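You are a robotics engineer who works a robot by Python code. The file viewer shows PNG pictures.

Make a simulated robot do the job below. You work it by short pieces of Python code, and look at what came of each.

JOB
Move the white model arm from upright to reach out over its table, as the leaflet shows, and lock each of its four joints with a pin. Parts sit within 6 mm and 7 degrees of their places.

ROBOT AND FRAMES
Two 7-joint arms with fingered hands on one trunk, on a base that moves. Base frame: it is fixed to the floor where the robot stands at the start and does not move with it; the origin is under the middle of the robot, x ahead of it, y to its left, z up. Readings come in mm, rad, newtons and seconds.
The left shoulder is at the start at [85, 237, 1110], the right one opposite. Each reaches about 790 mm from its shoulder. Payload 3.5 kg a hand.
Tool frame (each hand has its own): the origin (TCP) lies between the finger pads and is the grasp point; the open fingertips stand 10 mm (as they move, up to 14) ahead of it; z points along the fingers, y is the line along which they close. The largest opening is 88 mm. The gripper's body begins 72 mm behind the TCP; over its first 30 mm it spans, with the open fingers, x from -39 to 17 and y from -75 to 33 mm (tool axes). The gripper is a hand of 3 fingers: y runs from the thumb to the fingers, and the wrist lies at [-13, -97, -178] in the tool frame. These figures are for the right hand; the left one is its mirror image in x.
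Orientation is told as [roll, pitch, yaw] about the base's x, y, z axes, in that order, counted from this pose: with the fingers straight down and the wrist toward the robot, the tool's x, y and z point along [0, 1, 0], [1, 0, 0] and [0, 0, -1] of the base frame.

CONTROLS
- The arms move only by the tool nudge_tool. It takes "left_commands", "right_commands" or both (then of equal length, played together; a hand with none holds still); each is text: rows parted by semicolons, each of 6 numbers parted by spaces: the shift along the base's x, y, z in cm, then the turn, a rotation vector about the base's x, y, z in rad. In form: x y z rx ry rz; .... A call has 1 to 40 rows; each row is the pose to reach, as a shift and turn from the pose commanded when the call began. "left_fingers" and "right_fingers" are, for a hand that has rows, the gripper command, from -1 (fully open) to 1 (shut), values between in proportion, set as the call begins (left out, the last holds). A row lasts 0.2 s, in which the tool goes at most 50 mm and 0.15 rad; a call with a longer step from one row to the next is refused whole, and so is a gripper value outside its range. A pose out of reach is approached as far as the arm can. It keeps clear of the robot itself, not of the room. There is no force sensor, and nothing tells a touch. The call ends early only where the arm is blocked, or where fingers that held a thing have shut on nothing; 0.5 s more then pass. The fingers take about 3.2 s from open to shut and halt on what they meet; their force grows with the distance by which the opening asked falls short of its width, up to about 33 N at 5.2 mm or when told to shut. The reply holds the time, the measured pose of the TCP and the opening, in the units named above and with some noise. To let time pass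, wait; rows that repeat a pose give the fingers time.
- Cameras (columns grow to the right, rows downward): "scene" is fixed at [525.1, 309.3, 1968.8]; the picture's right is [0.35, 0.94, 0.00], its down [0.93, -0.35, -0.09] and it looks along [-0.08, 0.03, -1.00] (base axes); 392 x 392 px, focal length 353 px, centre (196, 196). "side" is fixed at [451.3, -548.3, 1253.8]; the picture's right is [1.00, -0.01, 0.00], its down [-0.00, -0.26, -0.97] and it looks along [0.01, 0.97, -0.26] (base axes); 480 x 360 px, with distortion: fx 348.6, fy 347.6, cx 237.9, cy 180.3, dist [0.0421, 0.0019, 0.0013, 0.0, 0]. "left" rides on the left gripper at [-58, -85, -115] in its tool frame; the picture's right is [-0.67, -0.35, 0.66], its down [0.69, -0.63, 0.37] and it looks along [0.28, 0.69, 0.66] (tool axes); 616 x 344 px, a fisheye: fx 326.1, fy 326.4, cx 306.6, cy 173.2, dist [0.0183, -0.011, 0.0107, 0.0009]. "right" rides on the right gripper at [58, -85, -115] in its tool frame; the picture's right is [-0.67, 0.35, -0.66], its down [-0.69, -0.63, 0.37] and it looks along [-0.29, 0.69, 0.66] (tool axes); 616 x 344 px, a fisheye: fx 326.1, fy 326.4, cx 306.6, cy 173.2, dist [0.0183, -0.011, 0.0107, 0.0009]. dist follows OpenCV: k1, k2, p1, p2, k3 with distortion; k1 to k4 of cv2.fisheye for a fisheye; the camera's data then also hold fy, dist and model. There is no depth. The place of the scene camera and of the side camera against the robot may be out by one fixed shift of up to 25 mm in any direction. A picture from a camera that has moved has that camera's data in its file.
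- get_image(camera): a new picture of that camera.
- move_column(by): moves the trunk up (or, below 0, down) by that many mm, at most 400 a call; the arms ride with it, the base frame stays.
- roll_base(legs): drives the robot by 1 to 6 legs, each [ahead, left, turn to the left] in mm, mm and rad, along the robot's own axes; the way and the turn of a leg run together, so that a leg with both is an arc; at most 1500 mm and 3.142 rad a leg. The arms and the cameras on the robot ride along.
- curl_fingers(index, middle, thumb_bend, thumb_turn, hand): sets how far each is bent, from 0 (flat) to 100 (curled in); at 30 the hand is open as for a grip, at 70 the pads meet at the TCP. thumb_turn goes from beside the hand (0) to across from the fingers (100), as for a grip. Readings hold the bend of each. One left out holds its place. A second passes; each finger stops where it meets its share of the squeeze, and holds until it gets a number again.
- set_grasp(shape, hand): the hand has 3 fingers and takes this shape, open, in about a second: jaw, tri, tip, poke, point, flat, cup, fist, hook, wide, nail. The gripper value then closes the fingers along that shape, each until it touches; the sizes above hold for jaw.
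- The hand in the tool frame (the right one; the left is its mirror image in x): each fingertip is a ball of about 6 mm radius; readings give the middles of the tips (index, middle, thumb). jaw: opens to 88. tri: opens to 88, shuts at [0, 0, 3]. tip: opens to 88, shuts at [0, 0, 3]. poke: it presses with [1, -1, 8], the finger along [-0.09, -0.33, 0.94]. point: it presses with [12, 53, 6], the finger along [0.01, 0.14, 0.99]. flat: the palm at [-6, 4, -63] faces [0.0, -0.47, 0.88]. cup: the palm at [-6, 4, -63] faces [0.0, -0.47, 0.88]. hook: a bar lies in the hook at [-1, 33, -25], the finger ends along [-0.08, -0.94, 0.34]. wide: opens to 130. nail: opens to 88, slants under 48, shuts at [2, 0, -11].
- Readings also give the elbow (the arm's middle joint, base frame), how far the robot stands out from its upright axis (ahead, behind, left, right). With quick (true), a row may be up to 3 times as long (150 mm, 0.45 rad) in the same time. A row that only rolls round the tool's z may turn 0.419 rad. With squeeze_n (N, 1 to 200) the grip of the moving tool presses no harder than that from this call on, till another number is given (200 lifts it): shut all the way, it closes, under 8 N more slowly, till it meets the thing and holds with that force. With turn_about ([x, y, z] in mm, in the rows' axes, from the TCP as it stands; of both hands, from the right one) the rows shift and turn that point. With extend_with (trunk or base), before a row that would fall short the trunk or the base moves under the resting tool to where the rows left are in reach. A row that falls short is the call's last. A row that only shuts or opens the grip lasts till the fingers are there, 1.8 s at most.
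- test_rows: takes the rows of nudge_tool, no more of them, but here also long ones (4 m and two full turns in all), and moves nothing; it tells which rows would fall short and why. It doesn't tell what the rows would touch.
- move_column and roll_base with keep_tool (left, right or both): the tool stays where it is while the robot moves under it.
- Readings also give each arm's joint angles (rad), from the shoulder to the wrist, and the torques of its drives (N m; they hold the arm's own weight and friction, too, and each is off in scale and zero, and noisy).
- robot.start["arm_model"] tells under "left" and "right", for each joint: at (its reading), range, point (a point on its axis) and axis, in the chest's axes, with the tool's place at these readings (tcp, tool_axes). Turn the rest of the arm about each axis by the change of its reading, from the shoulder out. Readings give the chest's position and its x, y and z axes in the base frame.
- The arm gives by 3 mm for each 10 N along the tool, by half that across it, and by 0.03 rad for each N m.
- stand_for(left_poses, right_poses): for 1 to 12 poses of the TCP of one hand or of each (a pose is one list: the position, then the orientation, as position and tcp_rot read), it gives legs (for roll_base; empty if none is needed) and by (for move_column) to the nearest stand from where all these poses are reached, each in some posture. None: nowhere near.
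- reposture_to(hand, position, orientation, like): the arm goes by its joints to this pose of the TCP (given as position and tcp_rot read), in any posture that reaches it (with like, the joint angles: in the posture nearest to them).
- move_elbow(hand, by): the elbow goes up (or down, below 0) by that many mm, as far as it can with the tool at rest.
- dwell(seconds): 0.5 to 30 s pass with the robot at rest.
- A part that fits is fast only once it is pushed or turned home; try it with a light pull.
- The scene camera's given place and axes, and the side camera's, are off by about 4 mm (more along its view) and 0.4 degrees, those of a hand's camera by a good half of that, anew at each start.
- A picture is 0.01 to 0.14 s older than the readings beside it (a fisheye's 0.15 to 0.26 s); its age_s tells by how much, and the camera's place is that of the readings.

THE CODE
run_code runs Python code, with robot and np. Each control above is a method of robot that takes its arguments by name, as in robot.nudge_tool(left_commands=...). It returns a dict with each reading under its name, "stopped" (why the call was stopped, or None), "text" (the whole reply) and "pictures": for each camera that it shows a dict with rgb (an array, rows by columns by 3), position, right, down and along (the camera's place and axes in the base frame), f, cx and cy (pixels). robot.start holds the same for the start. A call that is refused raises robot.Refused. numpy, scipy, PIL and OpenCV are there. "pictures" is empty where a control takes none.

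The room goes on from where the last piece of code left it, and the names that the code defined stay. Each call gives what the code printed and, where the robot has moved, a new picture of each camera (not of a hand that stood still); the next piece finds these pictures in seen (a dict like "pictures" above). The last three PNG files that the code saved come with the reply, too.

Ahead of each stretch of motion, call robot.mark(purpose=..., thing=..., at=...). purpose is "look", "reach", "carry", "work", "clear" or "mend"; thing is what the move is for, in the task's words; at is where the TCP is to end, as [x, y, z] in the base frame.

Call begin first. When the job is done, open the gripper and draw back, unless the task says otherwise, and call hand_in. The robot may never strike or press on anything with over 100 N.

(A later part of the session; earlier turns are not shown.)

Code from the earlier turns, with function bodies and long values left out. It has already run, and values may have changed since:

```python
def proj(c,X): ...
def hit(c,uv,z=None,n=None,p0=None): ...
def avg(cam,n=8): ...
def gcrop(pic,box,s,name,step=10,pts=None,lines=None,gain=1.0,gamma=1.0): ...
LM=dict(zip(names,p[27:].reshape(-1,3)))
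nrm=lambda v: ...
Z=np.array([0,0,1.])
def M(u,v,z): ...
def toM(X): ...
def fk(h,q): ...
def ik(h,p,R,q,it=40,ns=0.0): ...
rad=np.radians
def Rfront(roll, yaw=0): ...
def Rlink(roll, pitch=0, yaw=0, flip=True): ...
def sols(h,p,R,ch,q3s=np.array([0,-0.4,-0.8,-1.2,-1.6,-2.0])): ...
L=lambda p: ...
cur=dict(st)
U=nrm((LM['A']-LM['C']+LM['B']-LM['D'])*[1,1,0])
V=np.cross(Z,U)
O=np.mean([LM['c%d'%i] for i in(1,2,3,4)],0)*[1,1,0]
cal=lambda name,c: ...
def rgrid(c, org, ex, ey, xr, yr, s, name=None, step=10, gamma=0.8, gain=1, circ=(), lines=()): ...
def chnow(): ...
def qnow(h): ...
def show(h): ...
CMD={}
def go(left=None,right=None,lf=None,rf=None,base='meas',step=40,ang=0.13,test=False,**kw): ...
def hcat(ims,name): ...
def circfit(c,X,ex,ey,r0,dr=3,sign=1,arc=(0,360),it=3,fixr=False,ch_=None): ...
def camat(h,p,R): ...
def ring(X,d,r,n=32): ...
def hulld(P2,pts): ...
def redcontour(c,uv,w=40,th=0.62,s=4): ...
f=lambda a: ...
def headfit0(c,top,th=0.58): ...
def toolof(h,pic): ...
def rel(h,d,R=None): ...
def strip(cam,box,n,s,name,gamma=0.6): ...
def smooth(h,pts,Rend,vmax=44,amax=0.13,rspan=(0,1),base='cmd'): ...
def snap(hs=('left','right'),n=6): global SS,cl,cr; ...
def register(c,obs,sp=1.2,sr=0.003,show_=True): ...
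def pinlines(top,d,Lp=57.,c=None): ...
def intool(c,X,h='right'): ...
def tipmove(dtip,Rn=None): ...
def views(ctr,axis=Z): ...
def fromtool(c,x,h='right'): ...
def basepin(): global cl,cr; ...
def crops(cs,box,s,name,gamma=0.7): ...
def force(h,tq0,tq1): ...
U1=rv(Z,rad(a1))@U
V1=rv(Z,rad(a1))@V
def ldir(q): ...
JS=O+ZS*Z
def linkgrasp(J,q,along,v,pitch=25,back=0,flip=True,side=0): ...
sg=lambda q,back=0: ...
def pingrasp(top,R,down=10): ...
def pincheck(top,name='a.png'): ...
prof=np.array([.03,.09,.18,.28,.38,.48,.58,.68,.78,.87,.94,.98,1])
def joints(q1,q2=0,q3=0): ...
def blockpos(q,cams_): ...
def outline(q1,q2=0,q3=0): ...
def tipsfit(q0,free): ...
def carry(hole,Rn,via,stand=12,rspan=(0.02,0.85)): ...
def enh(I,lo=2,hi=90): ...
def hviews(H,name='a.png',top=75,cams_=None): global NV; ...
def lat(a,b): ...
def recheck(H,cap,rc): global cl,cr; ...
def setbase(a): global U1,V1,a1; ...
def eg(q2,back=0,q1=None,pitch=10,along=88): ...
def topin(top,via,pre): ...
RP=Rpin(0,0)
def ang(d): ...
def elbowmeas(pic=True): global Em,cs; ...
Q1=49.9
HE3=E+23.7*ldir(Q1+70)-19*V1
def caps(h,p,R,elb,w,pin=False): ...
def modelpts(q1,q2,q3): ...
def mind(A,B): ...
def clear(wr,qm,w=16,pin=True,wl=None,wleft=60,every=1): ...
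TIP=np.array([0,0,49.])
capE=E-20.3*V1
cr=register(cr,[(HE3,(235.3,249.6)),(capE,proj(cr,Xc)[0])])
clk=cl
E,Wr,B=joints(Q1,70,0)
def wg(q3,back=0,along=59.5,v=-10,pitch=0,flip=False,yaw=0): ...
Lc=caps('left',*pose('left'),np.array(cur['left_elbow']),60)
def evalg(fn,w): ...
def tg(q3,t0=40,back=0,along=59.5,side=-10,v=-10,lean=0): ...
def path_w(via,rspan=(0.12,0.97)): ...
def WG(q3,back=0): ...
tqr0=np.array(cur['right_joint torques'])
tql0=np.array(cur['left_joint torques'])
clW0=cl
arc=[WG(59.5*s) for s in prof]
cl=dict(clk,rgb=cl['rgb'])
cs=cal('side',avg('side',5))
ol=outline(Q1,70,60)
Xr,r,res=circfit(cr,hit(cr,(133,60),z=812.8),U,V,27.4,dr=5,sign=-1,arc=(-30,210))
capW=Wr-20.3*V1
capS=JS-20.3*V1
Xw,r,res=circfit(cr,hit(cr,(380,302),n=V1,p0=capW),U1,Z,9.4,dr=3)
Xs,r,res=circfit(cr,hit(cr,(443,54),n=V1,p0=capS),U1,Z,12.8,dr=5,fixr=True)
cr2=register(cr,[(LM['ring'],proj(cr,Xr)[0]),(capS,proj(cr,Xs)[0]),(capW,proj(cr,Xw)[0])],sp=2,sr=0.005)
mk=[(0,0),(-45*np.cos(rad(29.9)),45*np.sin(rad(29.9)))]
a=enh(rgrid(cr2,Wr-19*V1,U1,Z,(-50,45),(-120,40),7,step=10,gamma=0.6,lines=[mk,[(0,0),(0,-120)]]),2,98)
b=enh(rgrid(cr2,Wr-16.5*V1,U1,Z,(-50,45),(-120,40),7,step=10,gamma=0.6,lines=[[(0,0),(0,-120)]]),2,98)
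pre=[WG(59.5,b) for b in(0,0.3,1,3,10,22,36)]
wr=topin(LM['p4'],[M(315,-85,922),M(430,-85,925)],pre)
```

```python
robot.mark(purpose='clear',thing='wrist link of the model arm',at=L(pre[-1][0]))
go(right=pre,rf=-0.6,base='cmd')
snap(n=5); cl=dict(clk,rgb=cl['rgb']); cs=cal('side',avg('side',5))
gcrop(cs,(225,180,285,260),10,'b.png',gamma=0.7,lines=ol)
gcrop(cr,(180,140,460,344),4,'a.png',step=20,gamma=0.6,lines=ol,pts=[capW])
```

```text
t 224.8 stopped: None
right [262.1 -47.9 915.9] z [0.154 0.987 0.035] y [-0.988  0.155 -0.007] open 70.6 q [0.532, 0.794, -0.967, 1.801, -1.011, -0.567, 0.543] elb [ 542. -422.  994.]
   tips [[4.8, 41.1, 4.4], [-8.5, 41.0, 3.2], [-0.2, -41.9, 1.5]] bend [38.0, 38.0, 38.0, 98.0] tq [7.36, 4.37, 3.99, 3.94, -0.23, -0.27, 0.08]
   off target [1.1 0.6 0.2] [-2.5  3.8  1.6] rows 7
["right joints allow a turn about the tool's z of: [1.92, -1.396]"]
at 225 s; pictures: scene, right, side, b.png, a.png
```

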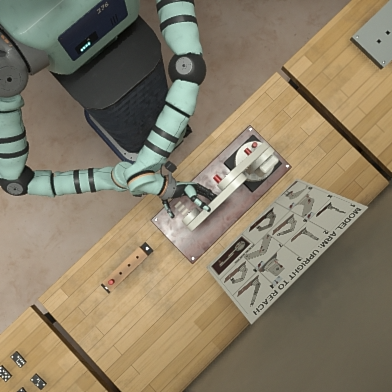

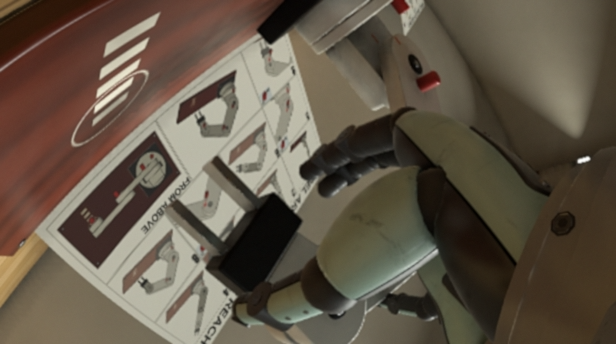

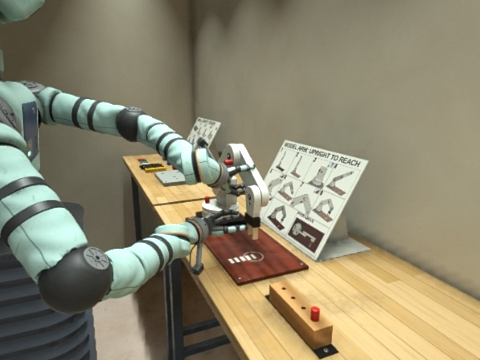

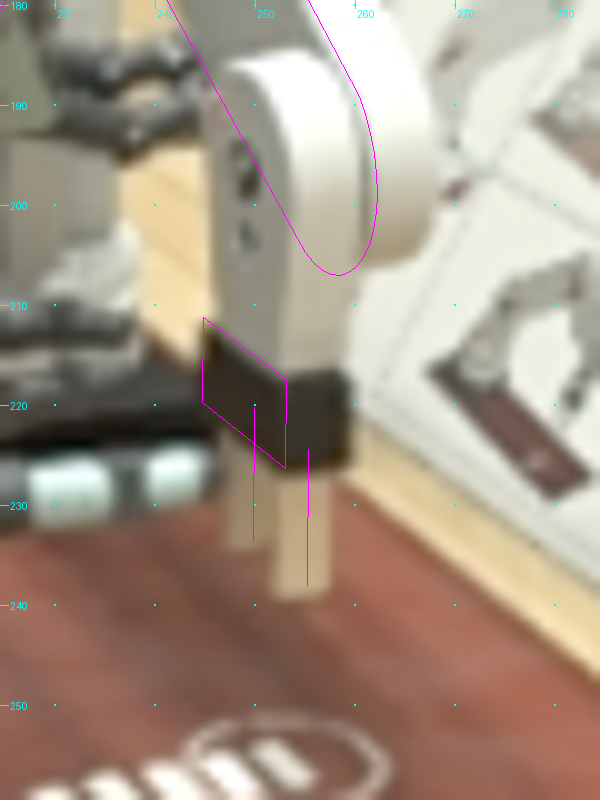

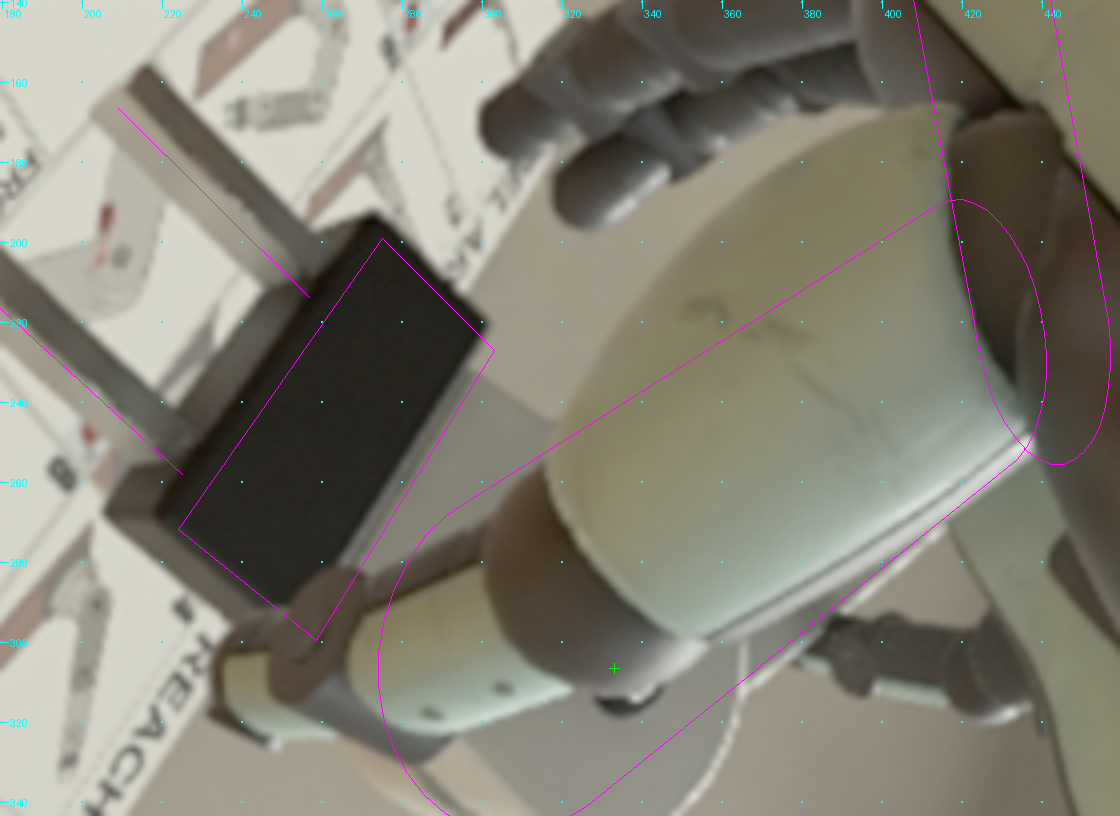

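```python
robot.mark(purpose='reach',thing='pin for the wrist joint',at=L(wr[-1][0]))
go(right=wr[7:],rf=0.3,base='cmd',ang=0.15,squeeze_n=10)
snap(('right',),n=5); x=pincheck(LM['p4'])
```

```text
t 229.7 stopped: None
right [584.  -40.2 857.1] z [-0.003 -0.003 -1.   ] y [-0.003  1.    -0.003] open 32.3 q [0.653, 1.155, -0.66, 1.311, 1.391, -0.885, 0.443] elb [ 606. -422. 1098.]
   tips [[5.2, 20.5, 3.1], [-9.7, 22.4, 2.9], [-0.6, -22.3, 2.7]] bend [56.0, 56.0, 54.0, 100.0] tq [9.16, 10.25, 4.86, 1.81, 0.0, 0.31, 0.08]
   off target [1.7 0.4 0.4] [-3.   3.   3.3] rows 23
["right joints allow a turn about the tool's z of: [2.094, -1.047]"]
head [583.64 -41.32   7.81  19.83] 0.15
mid-head in tool [ 1.46 -0.95  3.91]
at 230 s; pictures: scene, right, side, a.png
```

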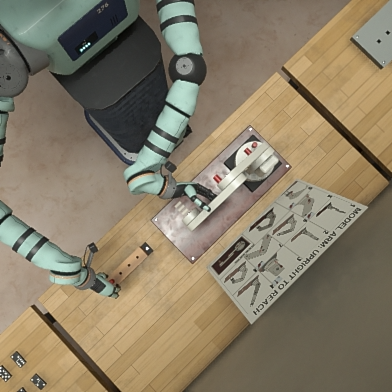

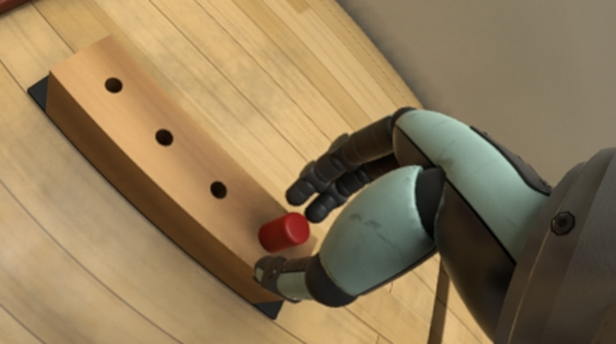

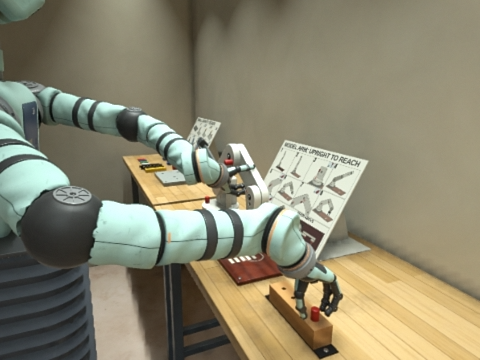

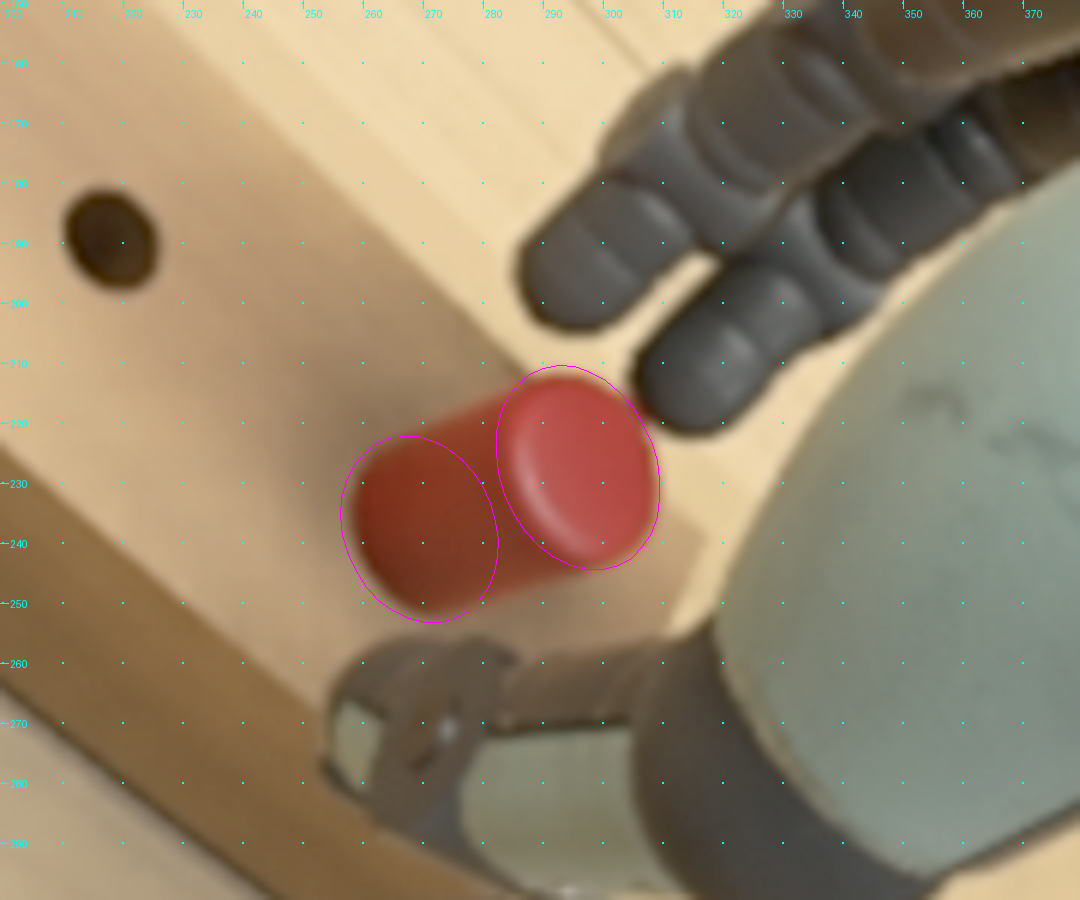

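```python
HW=Wr-19*Z-19*V1
for roll in (0,15,30,45,60):
    R=Rfront(roll); p=HW-14*V1; o={k:v for k,v in sols('right',p,R,chnow(),np.array([-0.8,-1.0])).items() if k[0]==-1}
    mg,q,el=max(o.values(),key=lambda r:r[0])
    s=''
    for pp in (p,p-45*V1):
        Rc=caps('right',pp,R,el,32); m=toM(Rc[:,:3]); ov=m[:,1]+Rc[:,3]>-168; s+=' %s bench %d'%(mind(Rc,Lc),(m[ov,2]-Rc[ov,3]).min()-803)
    print(roll,s,q.round(1))
print(TIP)
```

```text
0  (-2, 3, 7) bench 74 (15, 2, 7) bench 134 [ 0.5  0.9 -0.8  1.8 -0.9 -0.2  0.4]
15  (-5, 3, 7) bench 52 (12, 2, 7) bench 119 [ 0.5  0.8 -0.8  1.8 -1.6 -0.3  1.3]
30  (-3, 3, 7) bench 35 (11, 2, 7) bench 104 [ 0.5  0.7 -0.8  1.7 -1.8 -0.5  1.7]
45  (-2, 1, 7) bench 25 (8, 3, 8) bench 90 [ 0.5  0.7 -0.8  1.6 -1.8 -0.7  2. ]
60  (-2, 1, 7) bench 23 (3, 3, 8) bench 78 [ 0.6  0.7 -1.   1.6 -1.5 -1.1  2.2]
[ 0.  0. 49.]
at 230 s; pictures: none, as the robot has not moved
```

```python
d=RP@np.array([1.5,-0.6,0.5])
robot.mark(purpose='reach',thing='pin for the wrist joint',at=L(CMD['right'][0]+d))
go(right=[rel('right',d)]*4,rf=1,base='cmd',squeeze_n=10)
snap(('right',),n=5); gcrop(cr,(200,150,380,300),6,'a.png',gamma=0.6)
# plan of the left hand's retreat
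c0=CMD['left']; zl=c0[1][:,2]; prel=[rel('left',-b*zl) for b in(0,0.4,2,8,20,36,55)]; CMD['left']=prel[-1]
RLv=Rlink(12,0,0,True); wl=prel+smooth('left',[M(205,-85,1016),M(145,-108,1016)],RLv,amax=0.145,rspan=(0.08,1)); CMD['left']=c0
print(len(wl)); MP=np.r_[modelpts(Q1,70,60),[np.r_[HE3-k*V1,9,1] for k in(5,14)]]
ql=qnow('left'); ch=chnow()
for i,y in enumerate(wl):
    ql,e=ik('left',ch[1].T@(y[0]-ch[0]),ch[1].T@y[1],ql,12,0.01); el=ch[1]@fk('left',ql)[2][3]+ch[0]; C=caps('left',y[0],y[1],el,86); m=toM(C[:,:3])
    print(i,toM(y[0]).round(),mind(C,MP),round((m[:,2]-C[:,3]).min()),ql.round(1),toM(el).round())
c=camat('left',*wl[-1][:2]); print(toM(c['position']),proj(c,[HW,capW,HW-60*V1,capE,LM['ring']]))
_=go(left=wl,base='cmd',ang=0.15,test=True)
```

```text
t 230.9 stopped: None
right [582.6 -39.8 857.6] z [-0.003 -0.003 -1.   ] y [-0.003  1.    -0.003] open 6.0 q [0.651, 1.154, -0.661, 1.316, 1.384, -0.883, 0.45] elb [ 607. -423. 1094.]
   tips [[6.3, 7.8, 3.6], [-8.5, 9.7, 4.6], [0.1, -13.4, 2.9]] bend [66.0, 66.0, 66.0, 100.0] tq [8.67, 10.49, 4.35, 1.86, 0.06, -0.02, 0.07]
   off target [1.9 1.3 1.4] [-3.   3.   3.3] rows 4
["right joints allow a turn about the tool's z of: [2.094, -1.047]"]
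23
0 [ 202.    7. 1018.] (7, 0, 0) 956 [ 1.6 -0.1 -1.5  0.9  1.2 -2.  -1.2] [  31. -267. 1154.]
1 [ 202.    7. 1018.] (7, 0, 0) 956 [ 1.6 -0.1 -1.5  0.9  1.2 -2.  -1.2] [  31. -267. 1154.]
2 [ 203.    5. 1018.] (7, 0, 0) 956 [ 1.6 -0.1 -1.5  0.9  1.2 -2.  -1.1] [  31. -267. 1154.]
3 [ 204.   -1. 1018.] (8, 4, 0) 956 [ 1.6 -0.1 -1.5  0.9  1.2 -2.1 -1.1] [  29. -266. 1153.]
4 [ 205.  -13. 1016.] (13, 2, 0) 954 [ 1.6 -0.1 -1.5  1.   1.2 -2.1 -1.1] [  27. -265. 1152.]
5 [ 208.  -28. 1015.] (24, 2, 0) 953 [ 1.6 -0.1 -1.5  1.   1.3 -2.2 -1. ] [  24. -264. 1149.]
6 [ 211.  -47. 1013.] (40, 2, 0) 951 [ 1.6 -0.1 -1.5  1.1  1.3 -2.3 -0.9] [  23. -264. 1145.]
7 [ 210.  -59. 1014.] (51, 2, 0) 952 [ 1.6 -0.1 -1.5  1.2  1.4 -2.4 -0.8] [  18. -262. 1145.]
8 [ 209.  -67. 1015.] (54, 2, 0) 952 [ 1.6 -0.  -1.5  1.3  1.4 -2.4 -0.7] [   6. -256. 1147.]
9 [ 208.  -75. 1016.] (56, 2, 0) 952 [ 1.6  0.  -1.4  1.4  1.4 -2.3 -0.6] [ -10. -249. 1148.]
10 [ 207.  -80. 1016.] (58, 2, 0) 954 [ 1.5  0.1 -1.4  1.5  1.3 -2.3 -0.6] [ -25. -243. 1148.]
11 [ 205.  -84. 1016.] (59, 2, 0) 955 [ 1.5  0.1 -1.4  1.6  1.2 -2.2 -0.5] [ -41. -239. 1146.]
12 [ 203.  -88. 1016.] (57, 4, 1) 955 [ 1.5  0.2 -1.4  1.6  1.2 -2.1 -0.5] [ -58. -235. 1143.]
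13 [ 201.  -91. 1016.] (54, 4, 1) 956 [ 1.5  0.2 -1.4  1.7  1.1 -2.  -0.4] [ -75. -233. 1139.]
14 [ 198.  -94. 1016.] (52, 4, 1) 957 [ 1.4  0.3 -1.4  1.8  1.  -1.9 -0.4] [ -94. -232. 1134.]
15 [ 194.  -96. 1016.] (50, 4, 1) 959 [ 1.4  0.4 -1.4  1.9  0.9 -1.8 -0.3] [-112. -233. 1127.]
16 [ 189.  -99. 1016.] (50, 4, 1) 962 [ 1.4  0.4 -1.4  1.9  0.7 -1.8 -0.3] [-131. -235. 1120.]
17 [ 183. -101. 1016.] (51, 4, 1) 966 [ 1.3  0.5 -1.4  2.   0.6 -1.7 -0.2] [-151. -239. 1112.]
18 [ 177. -104. 1016.] (54, 4, 1) 971 [ 1.3  0.5 -1.4  2.   0.5 -1.6 -0.1] [-170. -245. 1102.]
19 [ 169. -106. 1016.] (59, 4, 1) 976 [ 1.2  0.6 -1.4  2.1  0.3 -1.5 -0.1] [-190. -253. 1092.]
20 [ 160. -107. 1016.] (65, 4, 1) 971 [ 1.1  0.6 -1.4  2.1  0.2 -1.4  0. ] [-209. -263. 1082.]
21 [ 151. -108. 1016.] (71, 4, 1) 959 [ 1.1  0.7 -1.3  2.1  0.  -1.3  0.1] [-225. -273. 1073.]
22 [ 145. -108. 1016.] (75, 2, 1) 953 [ 1.1  0.7 -1.3  2.1 -0.  -1.2  0.1] [-234. -279. 1069.]
[  53.8 -223.1  976. ] [[349.6652 131.105 ]
 [336.4786 147.474 ]
 [306.0629  96.7882]
 [376.5809 329.9587]
 [440.7386  16.0239]]
23 rows: every row is in reach
left fingertips at the last pose, as now bent (base frame): [[383.0, 356.0, 1005.0], [386.0, 353.0, 1018.0], [356.0, 416.0, 1023.0]]
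at 231 s; pictures: scene, right, side, a.png
```

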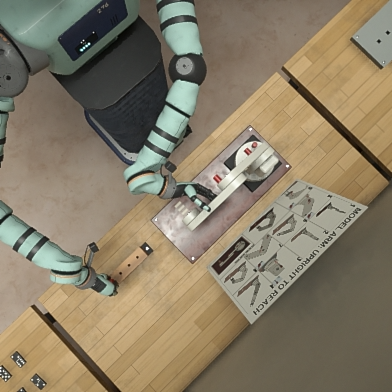

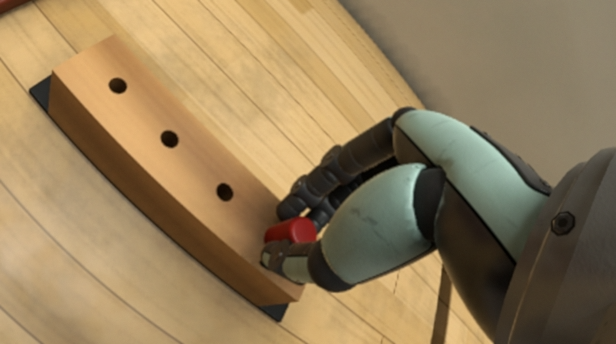

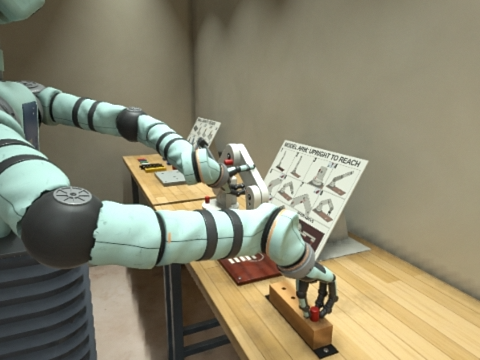

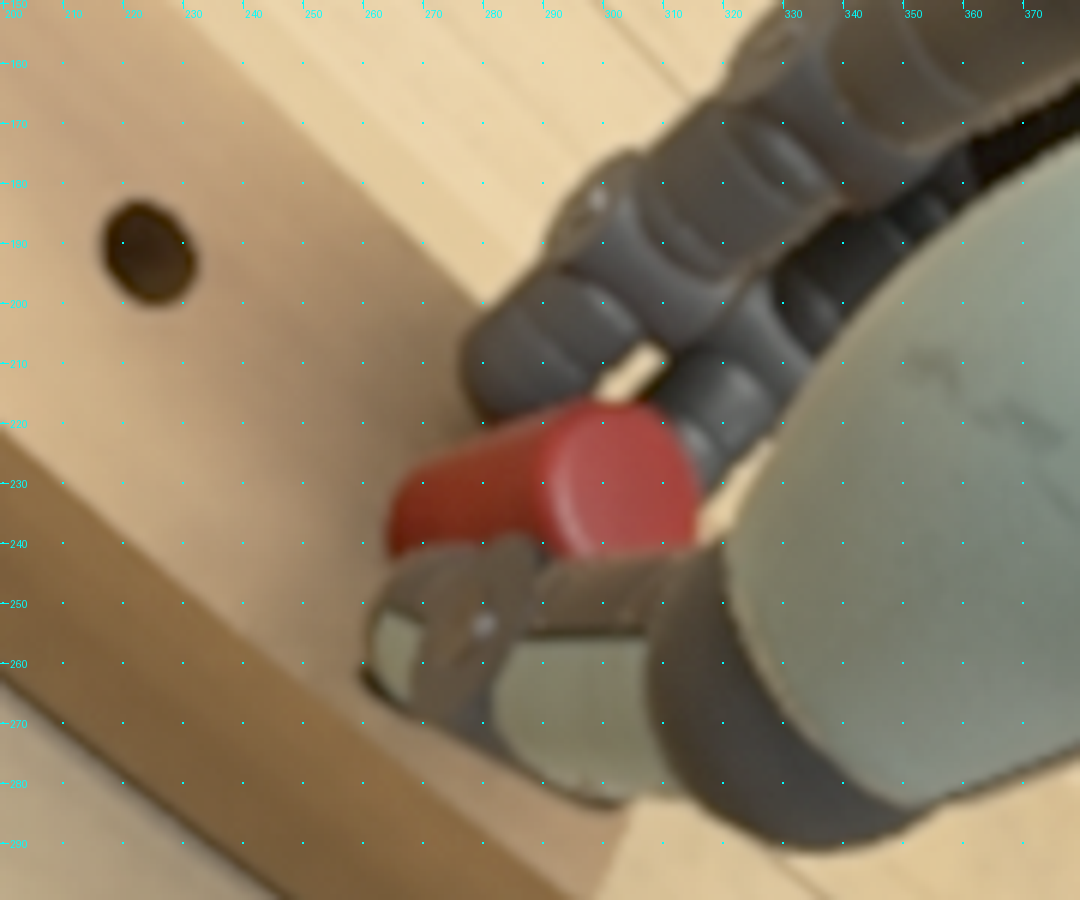

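```python
cs0=cal('side',avg('side',6)); cc0=cal('scene',avg('scene',6))
robot.mark(purpose='clear',thing='forearm of the model arm',at=L(wl[-1][0]))
go(left=wl,lf=-0.85,base='cmd',ang=0.15); show('right')
snap(n=6); cs=cal('side',avg('side',6)); cc=cal('scene',avg('scene',6))
crops([cs0,cs],(200,130,290,250),7,'b.png')
gcrop(cl,(220,0,520,344),3,'a.png',step=20,gamma=0.7,lines=ol,pts=[capW,HW,capE,LM['ring']])
crops([cc0,cc],(170,130,290,245),5,'c.png')
```

```text
t 237.1 stopped: None
left [ 144.5 -109.7 1014.7] z [-0.001  1.    -0.006] y [ 0.978  0.    -0.21 ] open 78.8 q [1.082, 0.672, -1.358, 2.15, -0.016, -1.272, 0.15] elb [-234. -277. 1076.]
   tips [[-4.9, 47.5, 3.0], [9.3, 46.4, 2.8], [0.0, -46.4, 2.2]] bend [33.0, 33.0, 35.0, 98.0] tq [10.11, 3.24, 5.21, 2.72, -0.68, -0.19, 0.06]
   off target [-0.5 -1.7 -1.3] [-5.7  2.6  1.3] rows 23
["left joints allow a turn about the tool's z of: [2.618, -2.269]"]
right [581.5 -41.4 856.9] z [-0.003 -0.001 -1.   ] y [-0.003  1.    -0.001] open 8.2 q [0.661, 1.166, -0.689, 1.314, 1.395, -0.864, 0.449] elb [ 609. -418. 1099.]
   tips [[5.1, 8.0, 3.5], [-8.8, 9.7, 2.0], [0.4, -12.3, 1.7]] bend [69.0, 67.0, 65.0, 100.0] tq [8.44, 11.36, 4.31, 1.39, -0.08, -0.21, 0.04]
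at 237 s; pictures: scene, left, side, b.png, a.png, c.png
```

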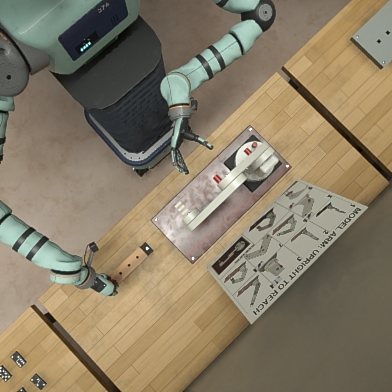

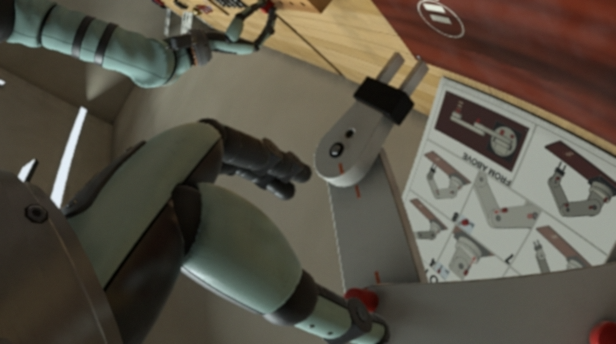

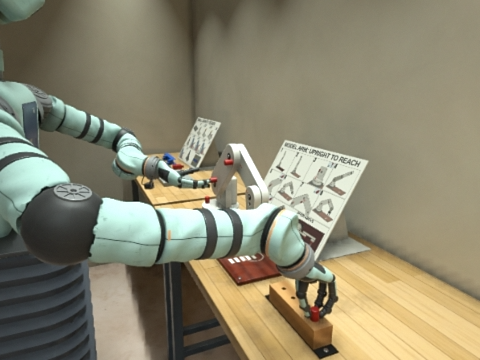

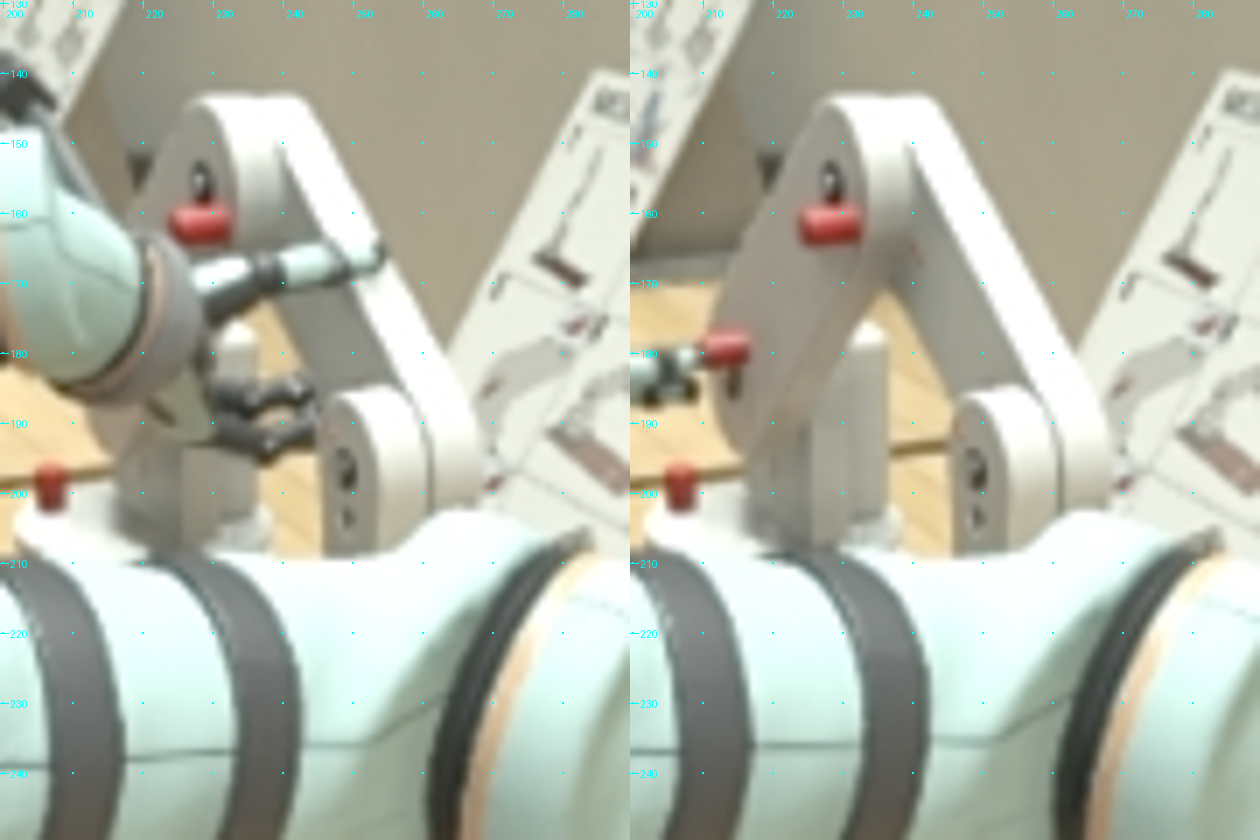

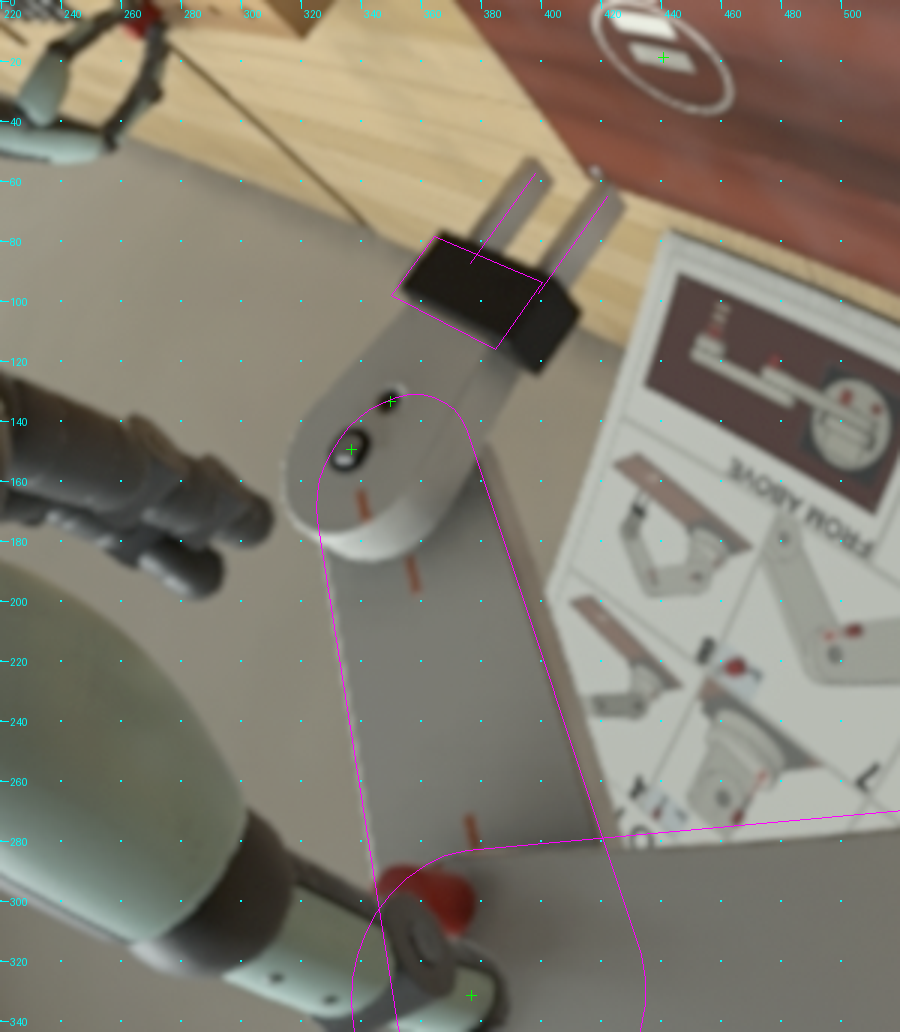

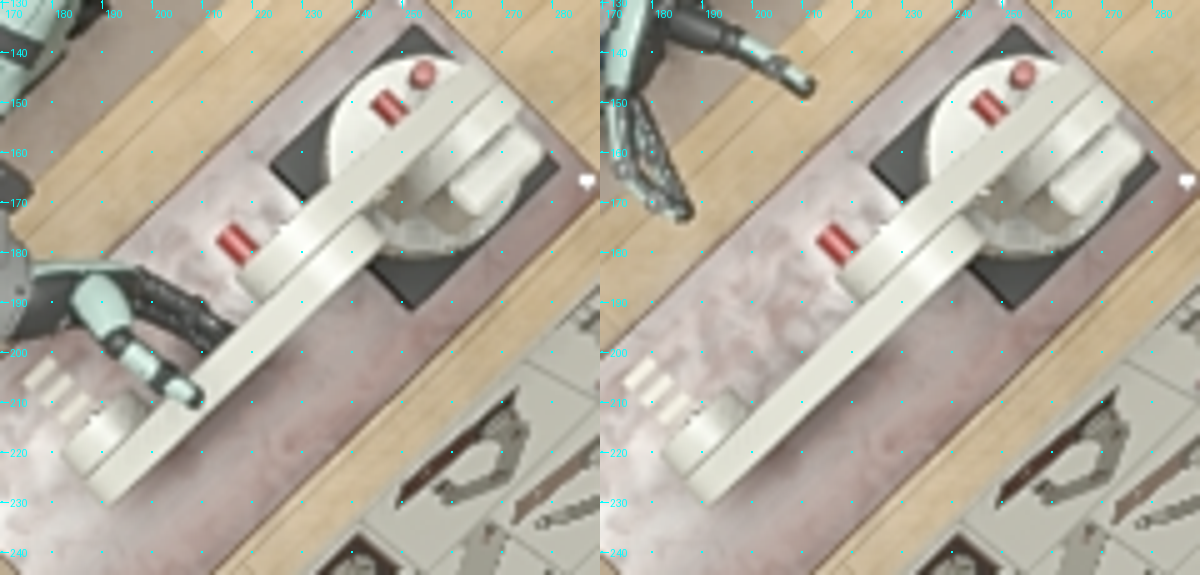

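```python
Xw,r,res=circfit(cl,capW,U1,Z,8.2,dr=3); print('cap',toM(Xw),r,res,proj(cl,Xw))
cl=register(cl,[(capW,proj(cl,Xw)[0])])
ex=ldir(Q1+70); ey=ldir(Q1-20)
a=enh(rgrid(cl,Wr-19*V1,ex,ey,(-65,35),(-35,35),7,step=10,gamma=0.7,lines=[[(-65,0),(-30,0)],[(0,0),(35*0.5,-35*0.866)]],circ=[(0,0,27.5)]),2,98)
b=enh(rgrid(cl,Wr+0.5*V1,ex,ey,(-65,35),(-35,35),7,step=10,gamma=0.7,lines=[[(-30,0),(0,0)]]),2,98)
hcat([a,b],'a.png'); gcrop(cl,(320,115,380,175),14,'b.png',gamma=0.7,pts=[capW,HW])
RS=Rfront(35)
wr=carry(HW,RS,[M(545,-52,925),M(400,-100,955),M(300,-105,961)],stand=11,rspan=(0.02,0.88)); print(len(wr))
clear(wr,(Q1,70,60),w=16,pin=True,wleft=80,every=2)
_=go(right=wr+[(wr[-1][0]+48*V1,RS)],base='cmd',ang=0.15,test=True)
```

```text
cap [268.5 -20.3 980.9] 7.858604455285773 0.22856863024357654 [[335.8989 149.4186]]
reg [-0.2  0.2 -0.2] [-0.   0.8  0.1] [[0.0, 0.0]]
22
0 [581. -41. 859.] left (294, 10, 3) model (228, 10) bench 5 [ 0.7  1.2 -0.7  1.3  1.4 -0.9  0.5] 
2 [581. -41. 876.] left (293, 10, 3) model (228, 10) bench 22 [ 0.7  1.2 -0.7  1.3  1.4 -0.9  0.5] 
4 [581. -41. 899.] left (293, 10, 3) model (230, 10) bench 45 [ 0.7  1.2 -0.7  1.4  1.4 -1.   0.5] 
6 [553. -50. 921.] left (265, 10, 3) model (218, 10) bench 68 [ 0.6  1.3 -0.7  1.6  1.3 -0.9  0.7] 
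8 [515. -63. 935.] left (235, 10, 3) model (190, 1) bench 84 [ 0.5  1.3 -0.6  1.8  0.8 -0.8  0.9] 
10 [480. -77. 943.] left (220, 10, 3) model (158, 1) bench 97 [ 0.3  1.2 -0.5  2.   0.4 -0.8  0.9] 
12 [447. -90. 949.] left (201, 1, 3) model (134, 1) bench 109 [ 0.2  1.1 -0.4  2.1  0.  -0.7  0.9] 
14 [413. -98. 954.] left (165, 1, 3) model (117, 1) bench 122 [ 0.1  0.9 -0.3  2.1 -0.4 -0.5  0.8] 
16 [ 376. -102.  957.] left (133, 1, 3) model (92, 12) bench 134 [-0.   0.7 -0.2  2.  -0.9 -0.1  0.8] 
18 [ 331. -104.  960.] left (93, 1, 1) model (52, 12) bench 129 [-0.   0.3 -0.1  1.9 -1.2  0.4  0.4] 
20 [279. -92. 962.] left (47, 1, 1) model (20, 12) bench 125 [ 0.   0.1 -0.1  1.8 -1.2  0.5  0.1] 
21 [268. -79. 962.] left (39, 1, 1) model (7, 12) bench 100 [ 0.1  0.1 -0.1  1.8 -1.2  0.5  0.1] 
24 rows: every row is in reach
right fingertips at the last pose, as now bent (base frame): [[487.0, 312.0, 962.0], [489.0, 306.0, 975.0], [494.0, 294.0, 955.0]]
at 237 s; pictures: scene, side, a.png, b.png
```

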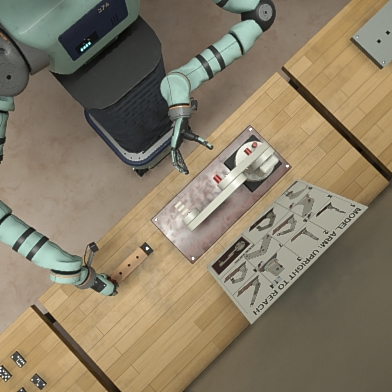

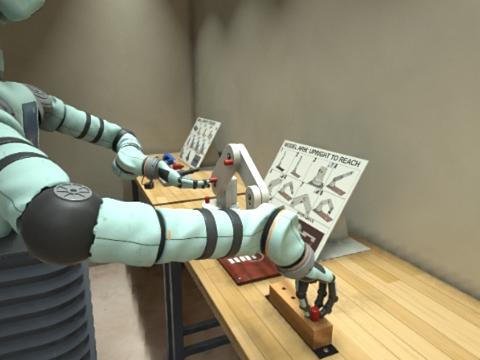

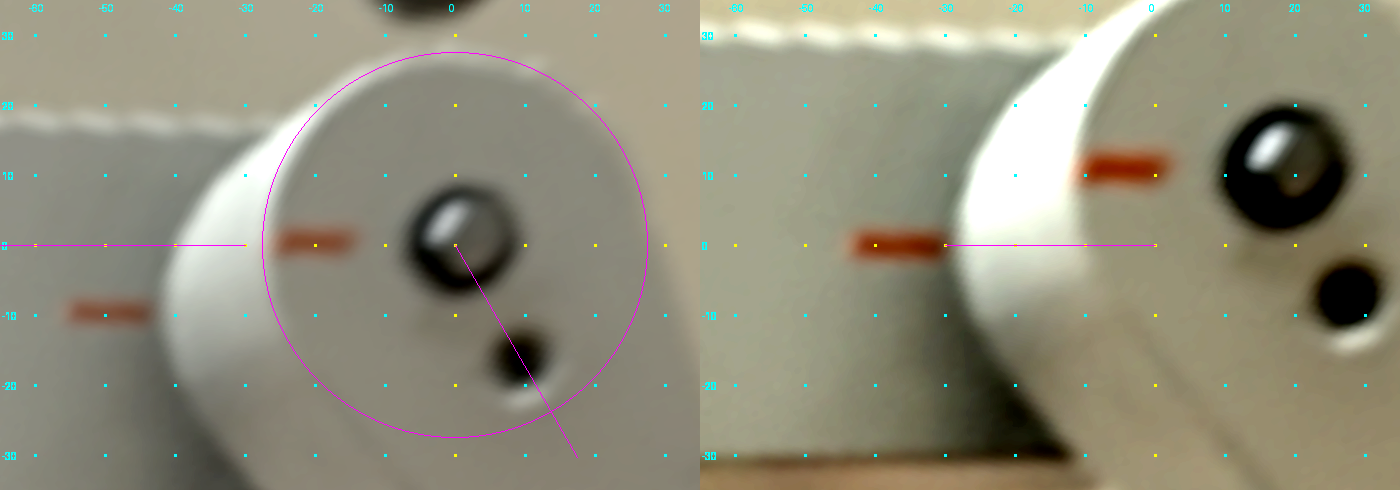

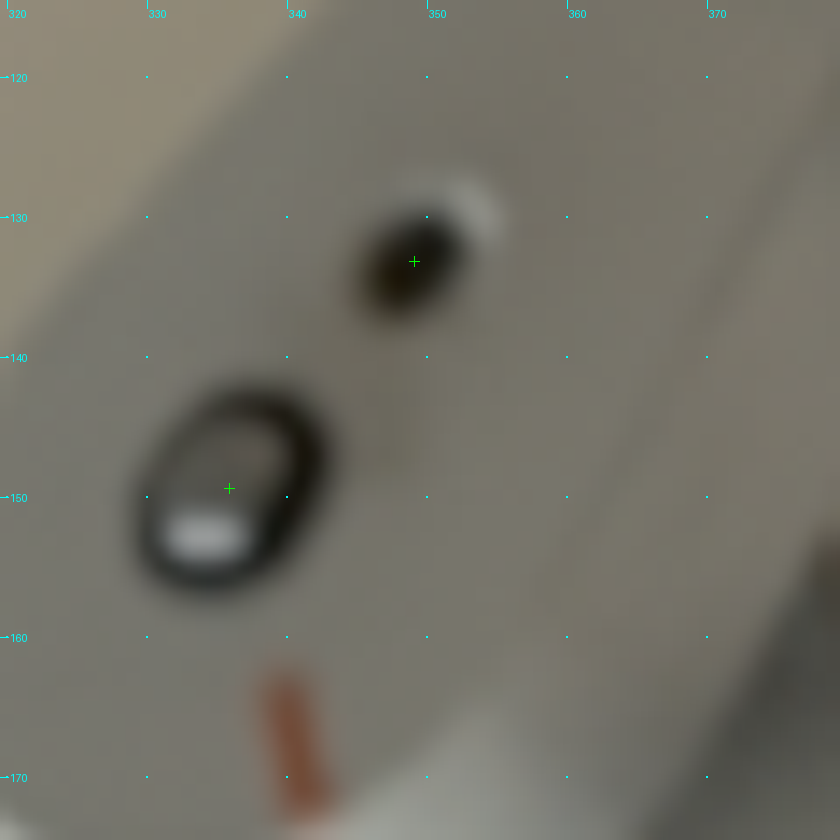

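```python
clk=cl
RS=Rfront(48)
wr=carry(HW-2*U,RS,[M(545,-52,925),M(400,-100,953),M(300,-106,961)],stand=11,rspan=(0.02,0.88)); print(len(wr))
clear(wr,(Q1,70,60),w=16,pin=True,wleft=80,every=3)
robot.mark(purpose='carry',thing='pin for the wrist joint',at=L(HW-14*V1))
go(right=wr,base='cmd',ang=0.15)
snap(n=5)
gcrop(cr,(190,180,330,310),8,'b.png',gamma=0.7,pts=[HW,capW])
gcrop(cl,(270,60,390,180),8,'c.png',gamma=0.7,pts=[HW,capW])
```

```text
21
0 [581. -41. 859.] left (294, 10, 3) model (228, 10) bench 5 [ 0.7  1.2 -0.7  1.3  1.4 -0.9  0.5] 
3 [581. -41. 887.] left (293, 10, 3) model (229, 10) bench 33 [ 0.7  1.2 -0.7  1.4  1.4 -0.9  0.5] 
6 [551. -50. 922.] left (263, 10, 3) model (218, 10) bench 69 [ 0.6  1.3 -0.6  1.6  1.2 -0.9  0.7] 
9 [491. -73. 940.] left (221, 10, 3) model (171, 1) bench 91 [ 0.3  1.3 -0.5  2.   0.5 -0.8  1. ] 
12 [437. -93. 949.] left (195, 1, 3) model (131, 1) bench 110 [ 0.1  1.  -0.3  2.1 -0.1 -0.6  1. ] 
15 [ 379. -102.  955.] left (139, 1, 3) model (94, 12) bench 131 [-0.   0.5 -0.2  2.  -0.9 -0.1  0.9] 
18 [ 303. -106.  961.] left (69, 1, 1) model (37, 12) bench 123 [-0.  -0.   0.   1.8 -1.2  0.7  0.1] 
20 [266. -79. 962.] left (37, 1, 1) model (7, 12) bench 88 [ 0.1 -0.1  0.   1.7 -1.2  0.7  0. ] 
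t 242.5 stopped: None
right [267.1 -78.2 962.5] z [ 0.005  1.    -0.005] y [-0.669  0.007  0.743] open 8.6 q [0.056, 0.023, -0.075, 1.759, -0.958, 0.571, -0.033] elb [ 358. -544.  885.]
   tips [[5.3, 6.4, 2.8], [-8.8, 9.7, 2.0], [0.4, -12.3, 1.7]] bend [70.0, 67.0, 65.0, 100.0] tq [5.19, -0.3, -0.6, 5.39, 0.36, 0.35, 0.01]
   off target [1.4 0.8 1. ] [-5.2  0.3 -4.7] rows 21
["right joints allow a turn about the tool's z of: [0.349, -4.363]"]
at 242 s; pictures: scene, right, side, b.png, c.png
```

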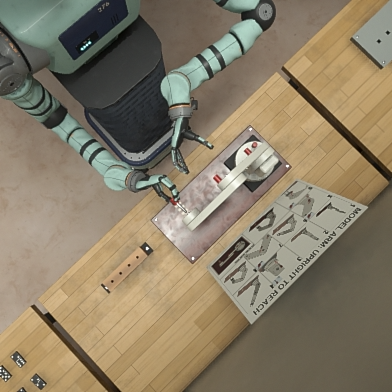

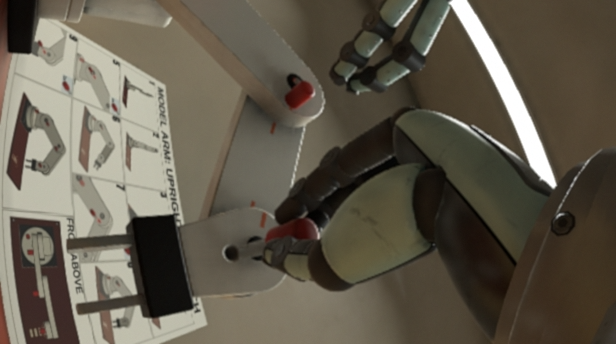

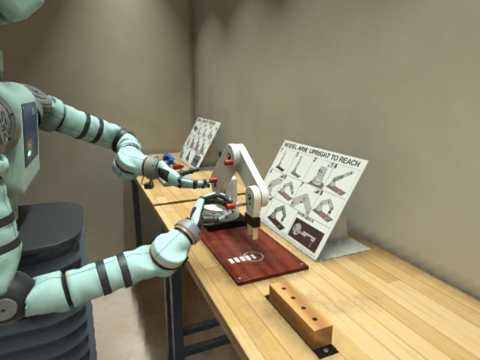

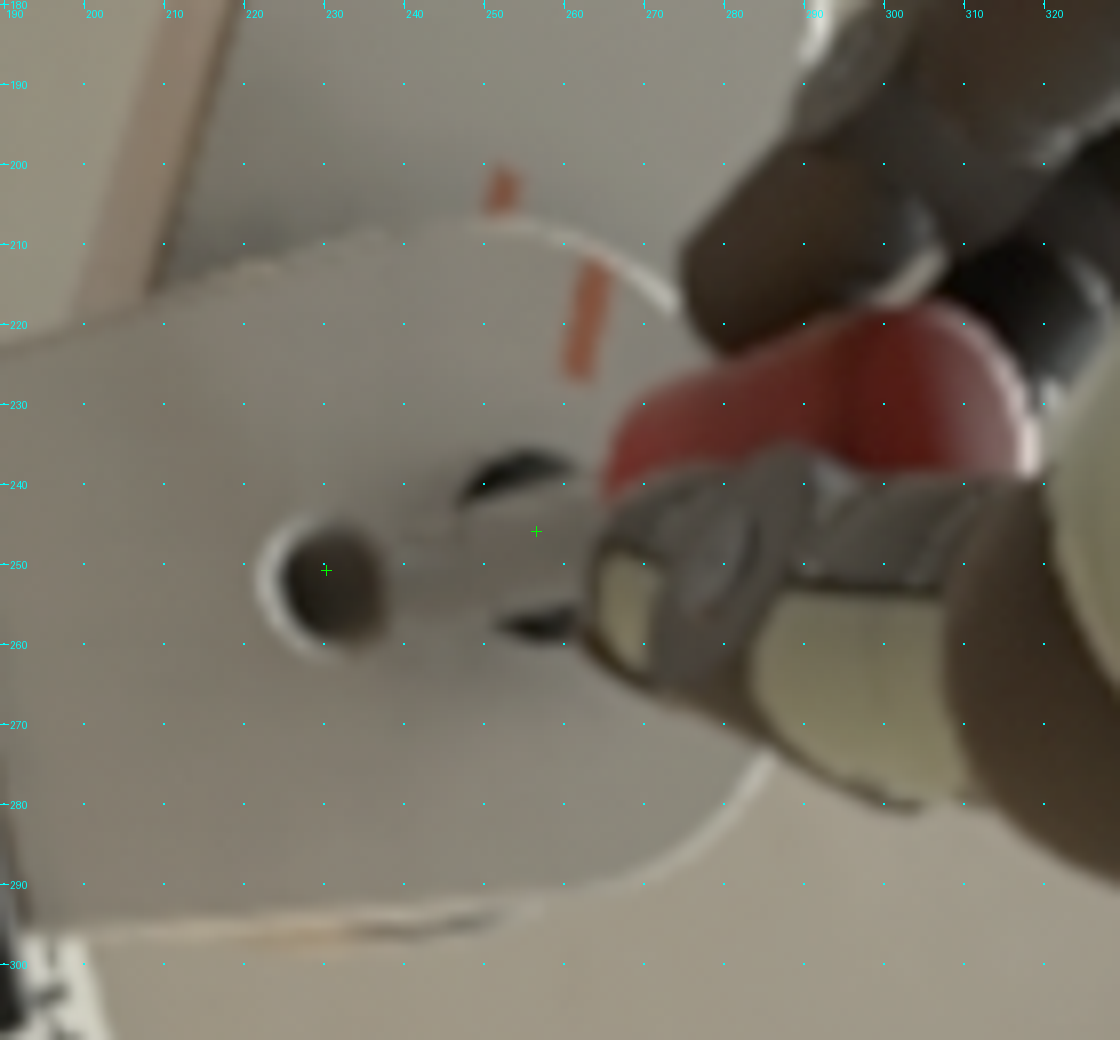

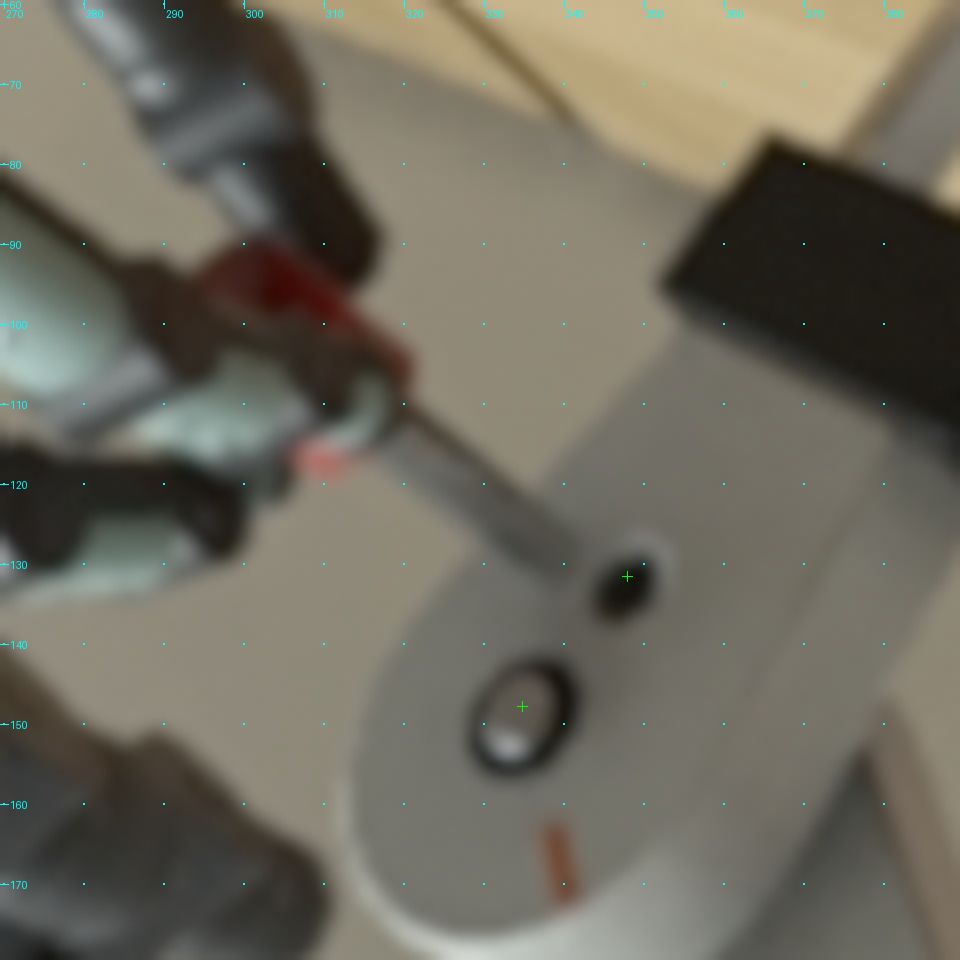

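```python
Xw,r,res=circfit(cl,capW,U1,Z,8,dr=3); cl=register(cl,[(capW,proj(cl,Xw)[0])]); clk=cl
cr=register(cr,[(HW,(229.9,252.8))]); crk=cr; crraw=SS['right']
hviews(HW)
cs=cal('side',avg('side',6)); cs1=cs; cc1=cal('scene',avg('scene',6))
hcat([enh(rgrid(c,HW,nrm(np.cross(-V1,c['position']-HW)),-V1,(-25,25),(-25,75),8,step=5,gamma=0.8),3,97) for c in(cs1,cc1)],'b.png')
print([toM(O+nrm(np.cross(-V1,c['position']-HW))*100) for c in(cs1,cc1)])
```

```text
reg [ 0.2 -0.2 -0.5] [ 1.2  0.1 -0.1] [[0.0, -0.0]]
reg [-0.9 -0.3  0.3] [1.2 0.3 0.2] [[0.0, -0.0]]
right of picture [-0.0702 -0.     -0.9975] angle to axis 46.0
right of picture [0.9895 0.     0.1444] angle to axis 30.0
[array([-35.4,  -0. ,  93.5]), array([-100. ,    0. ,    0.6])]
at 242 s; pictures: a.png, b.png
```

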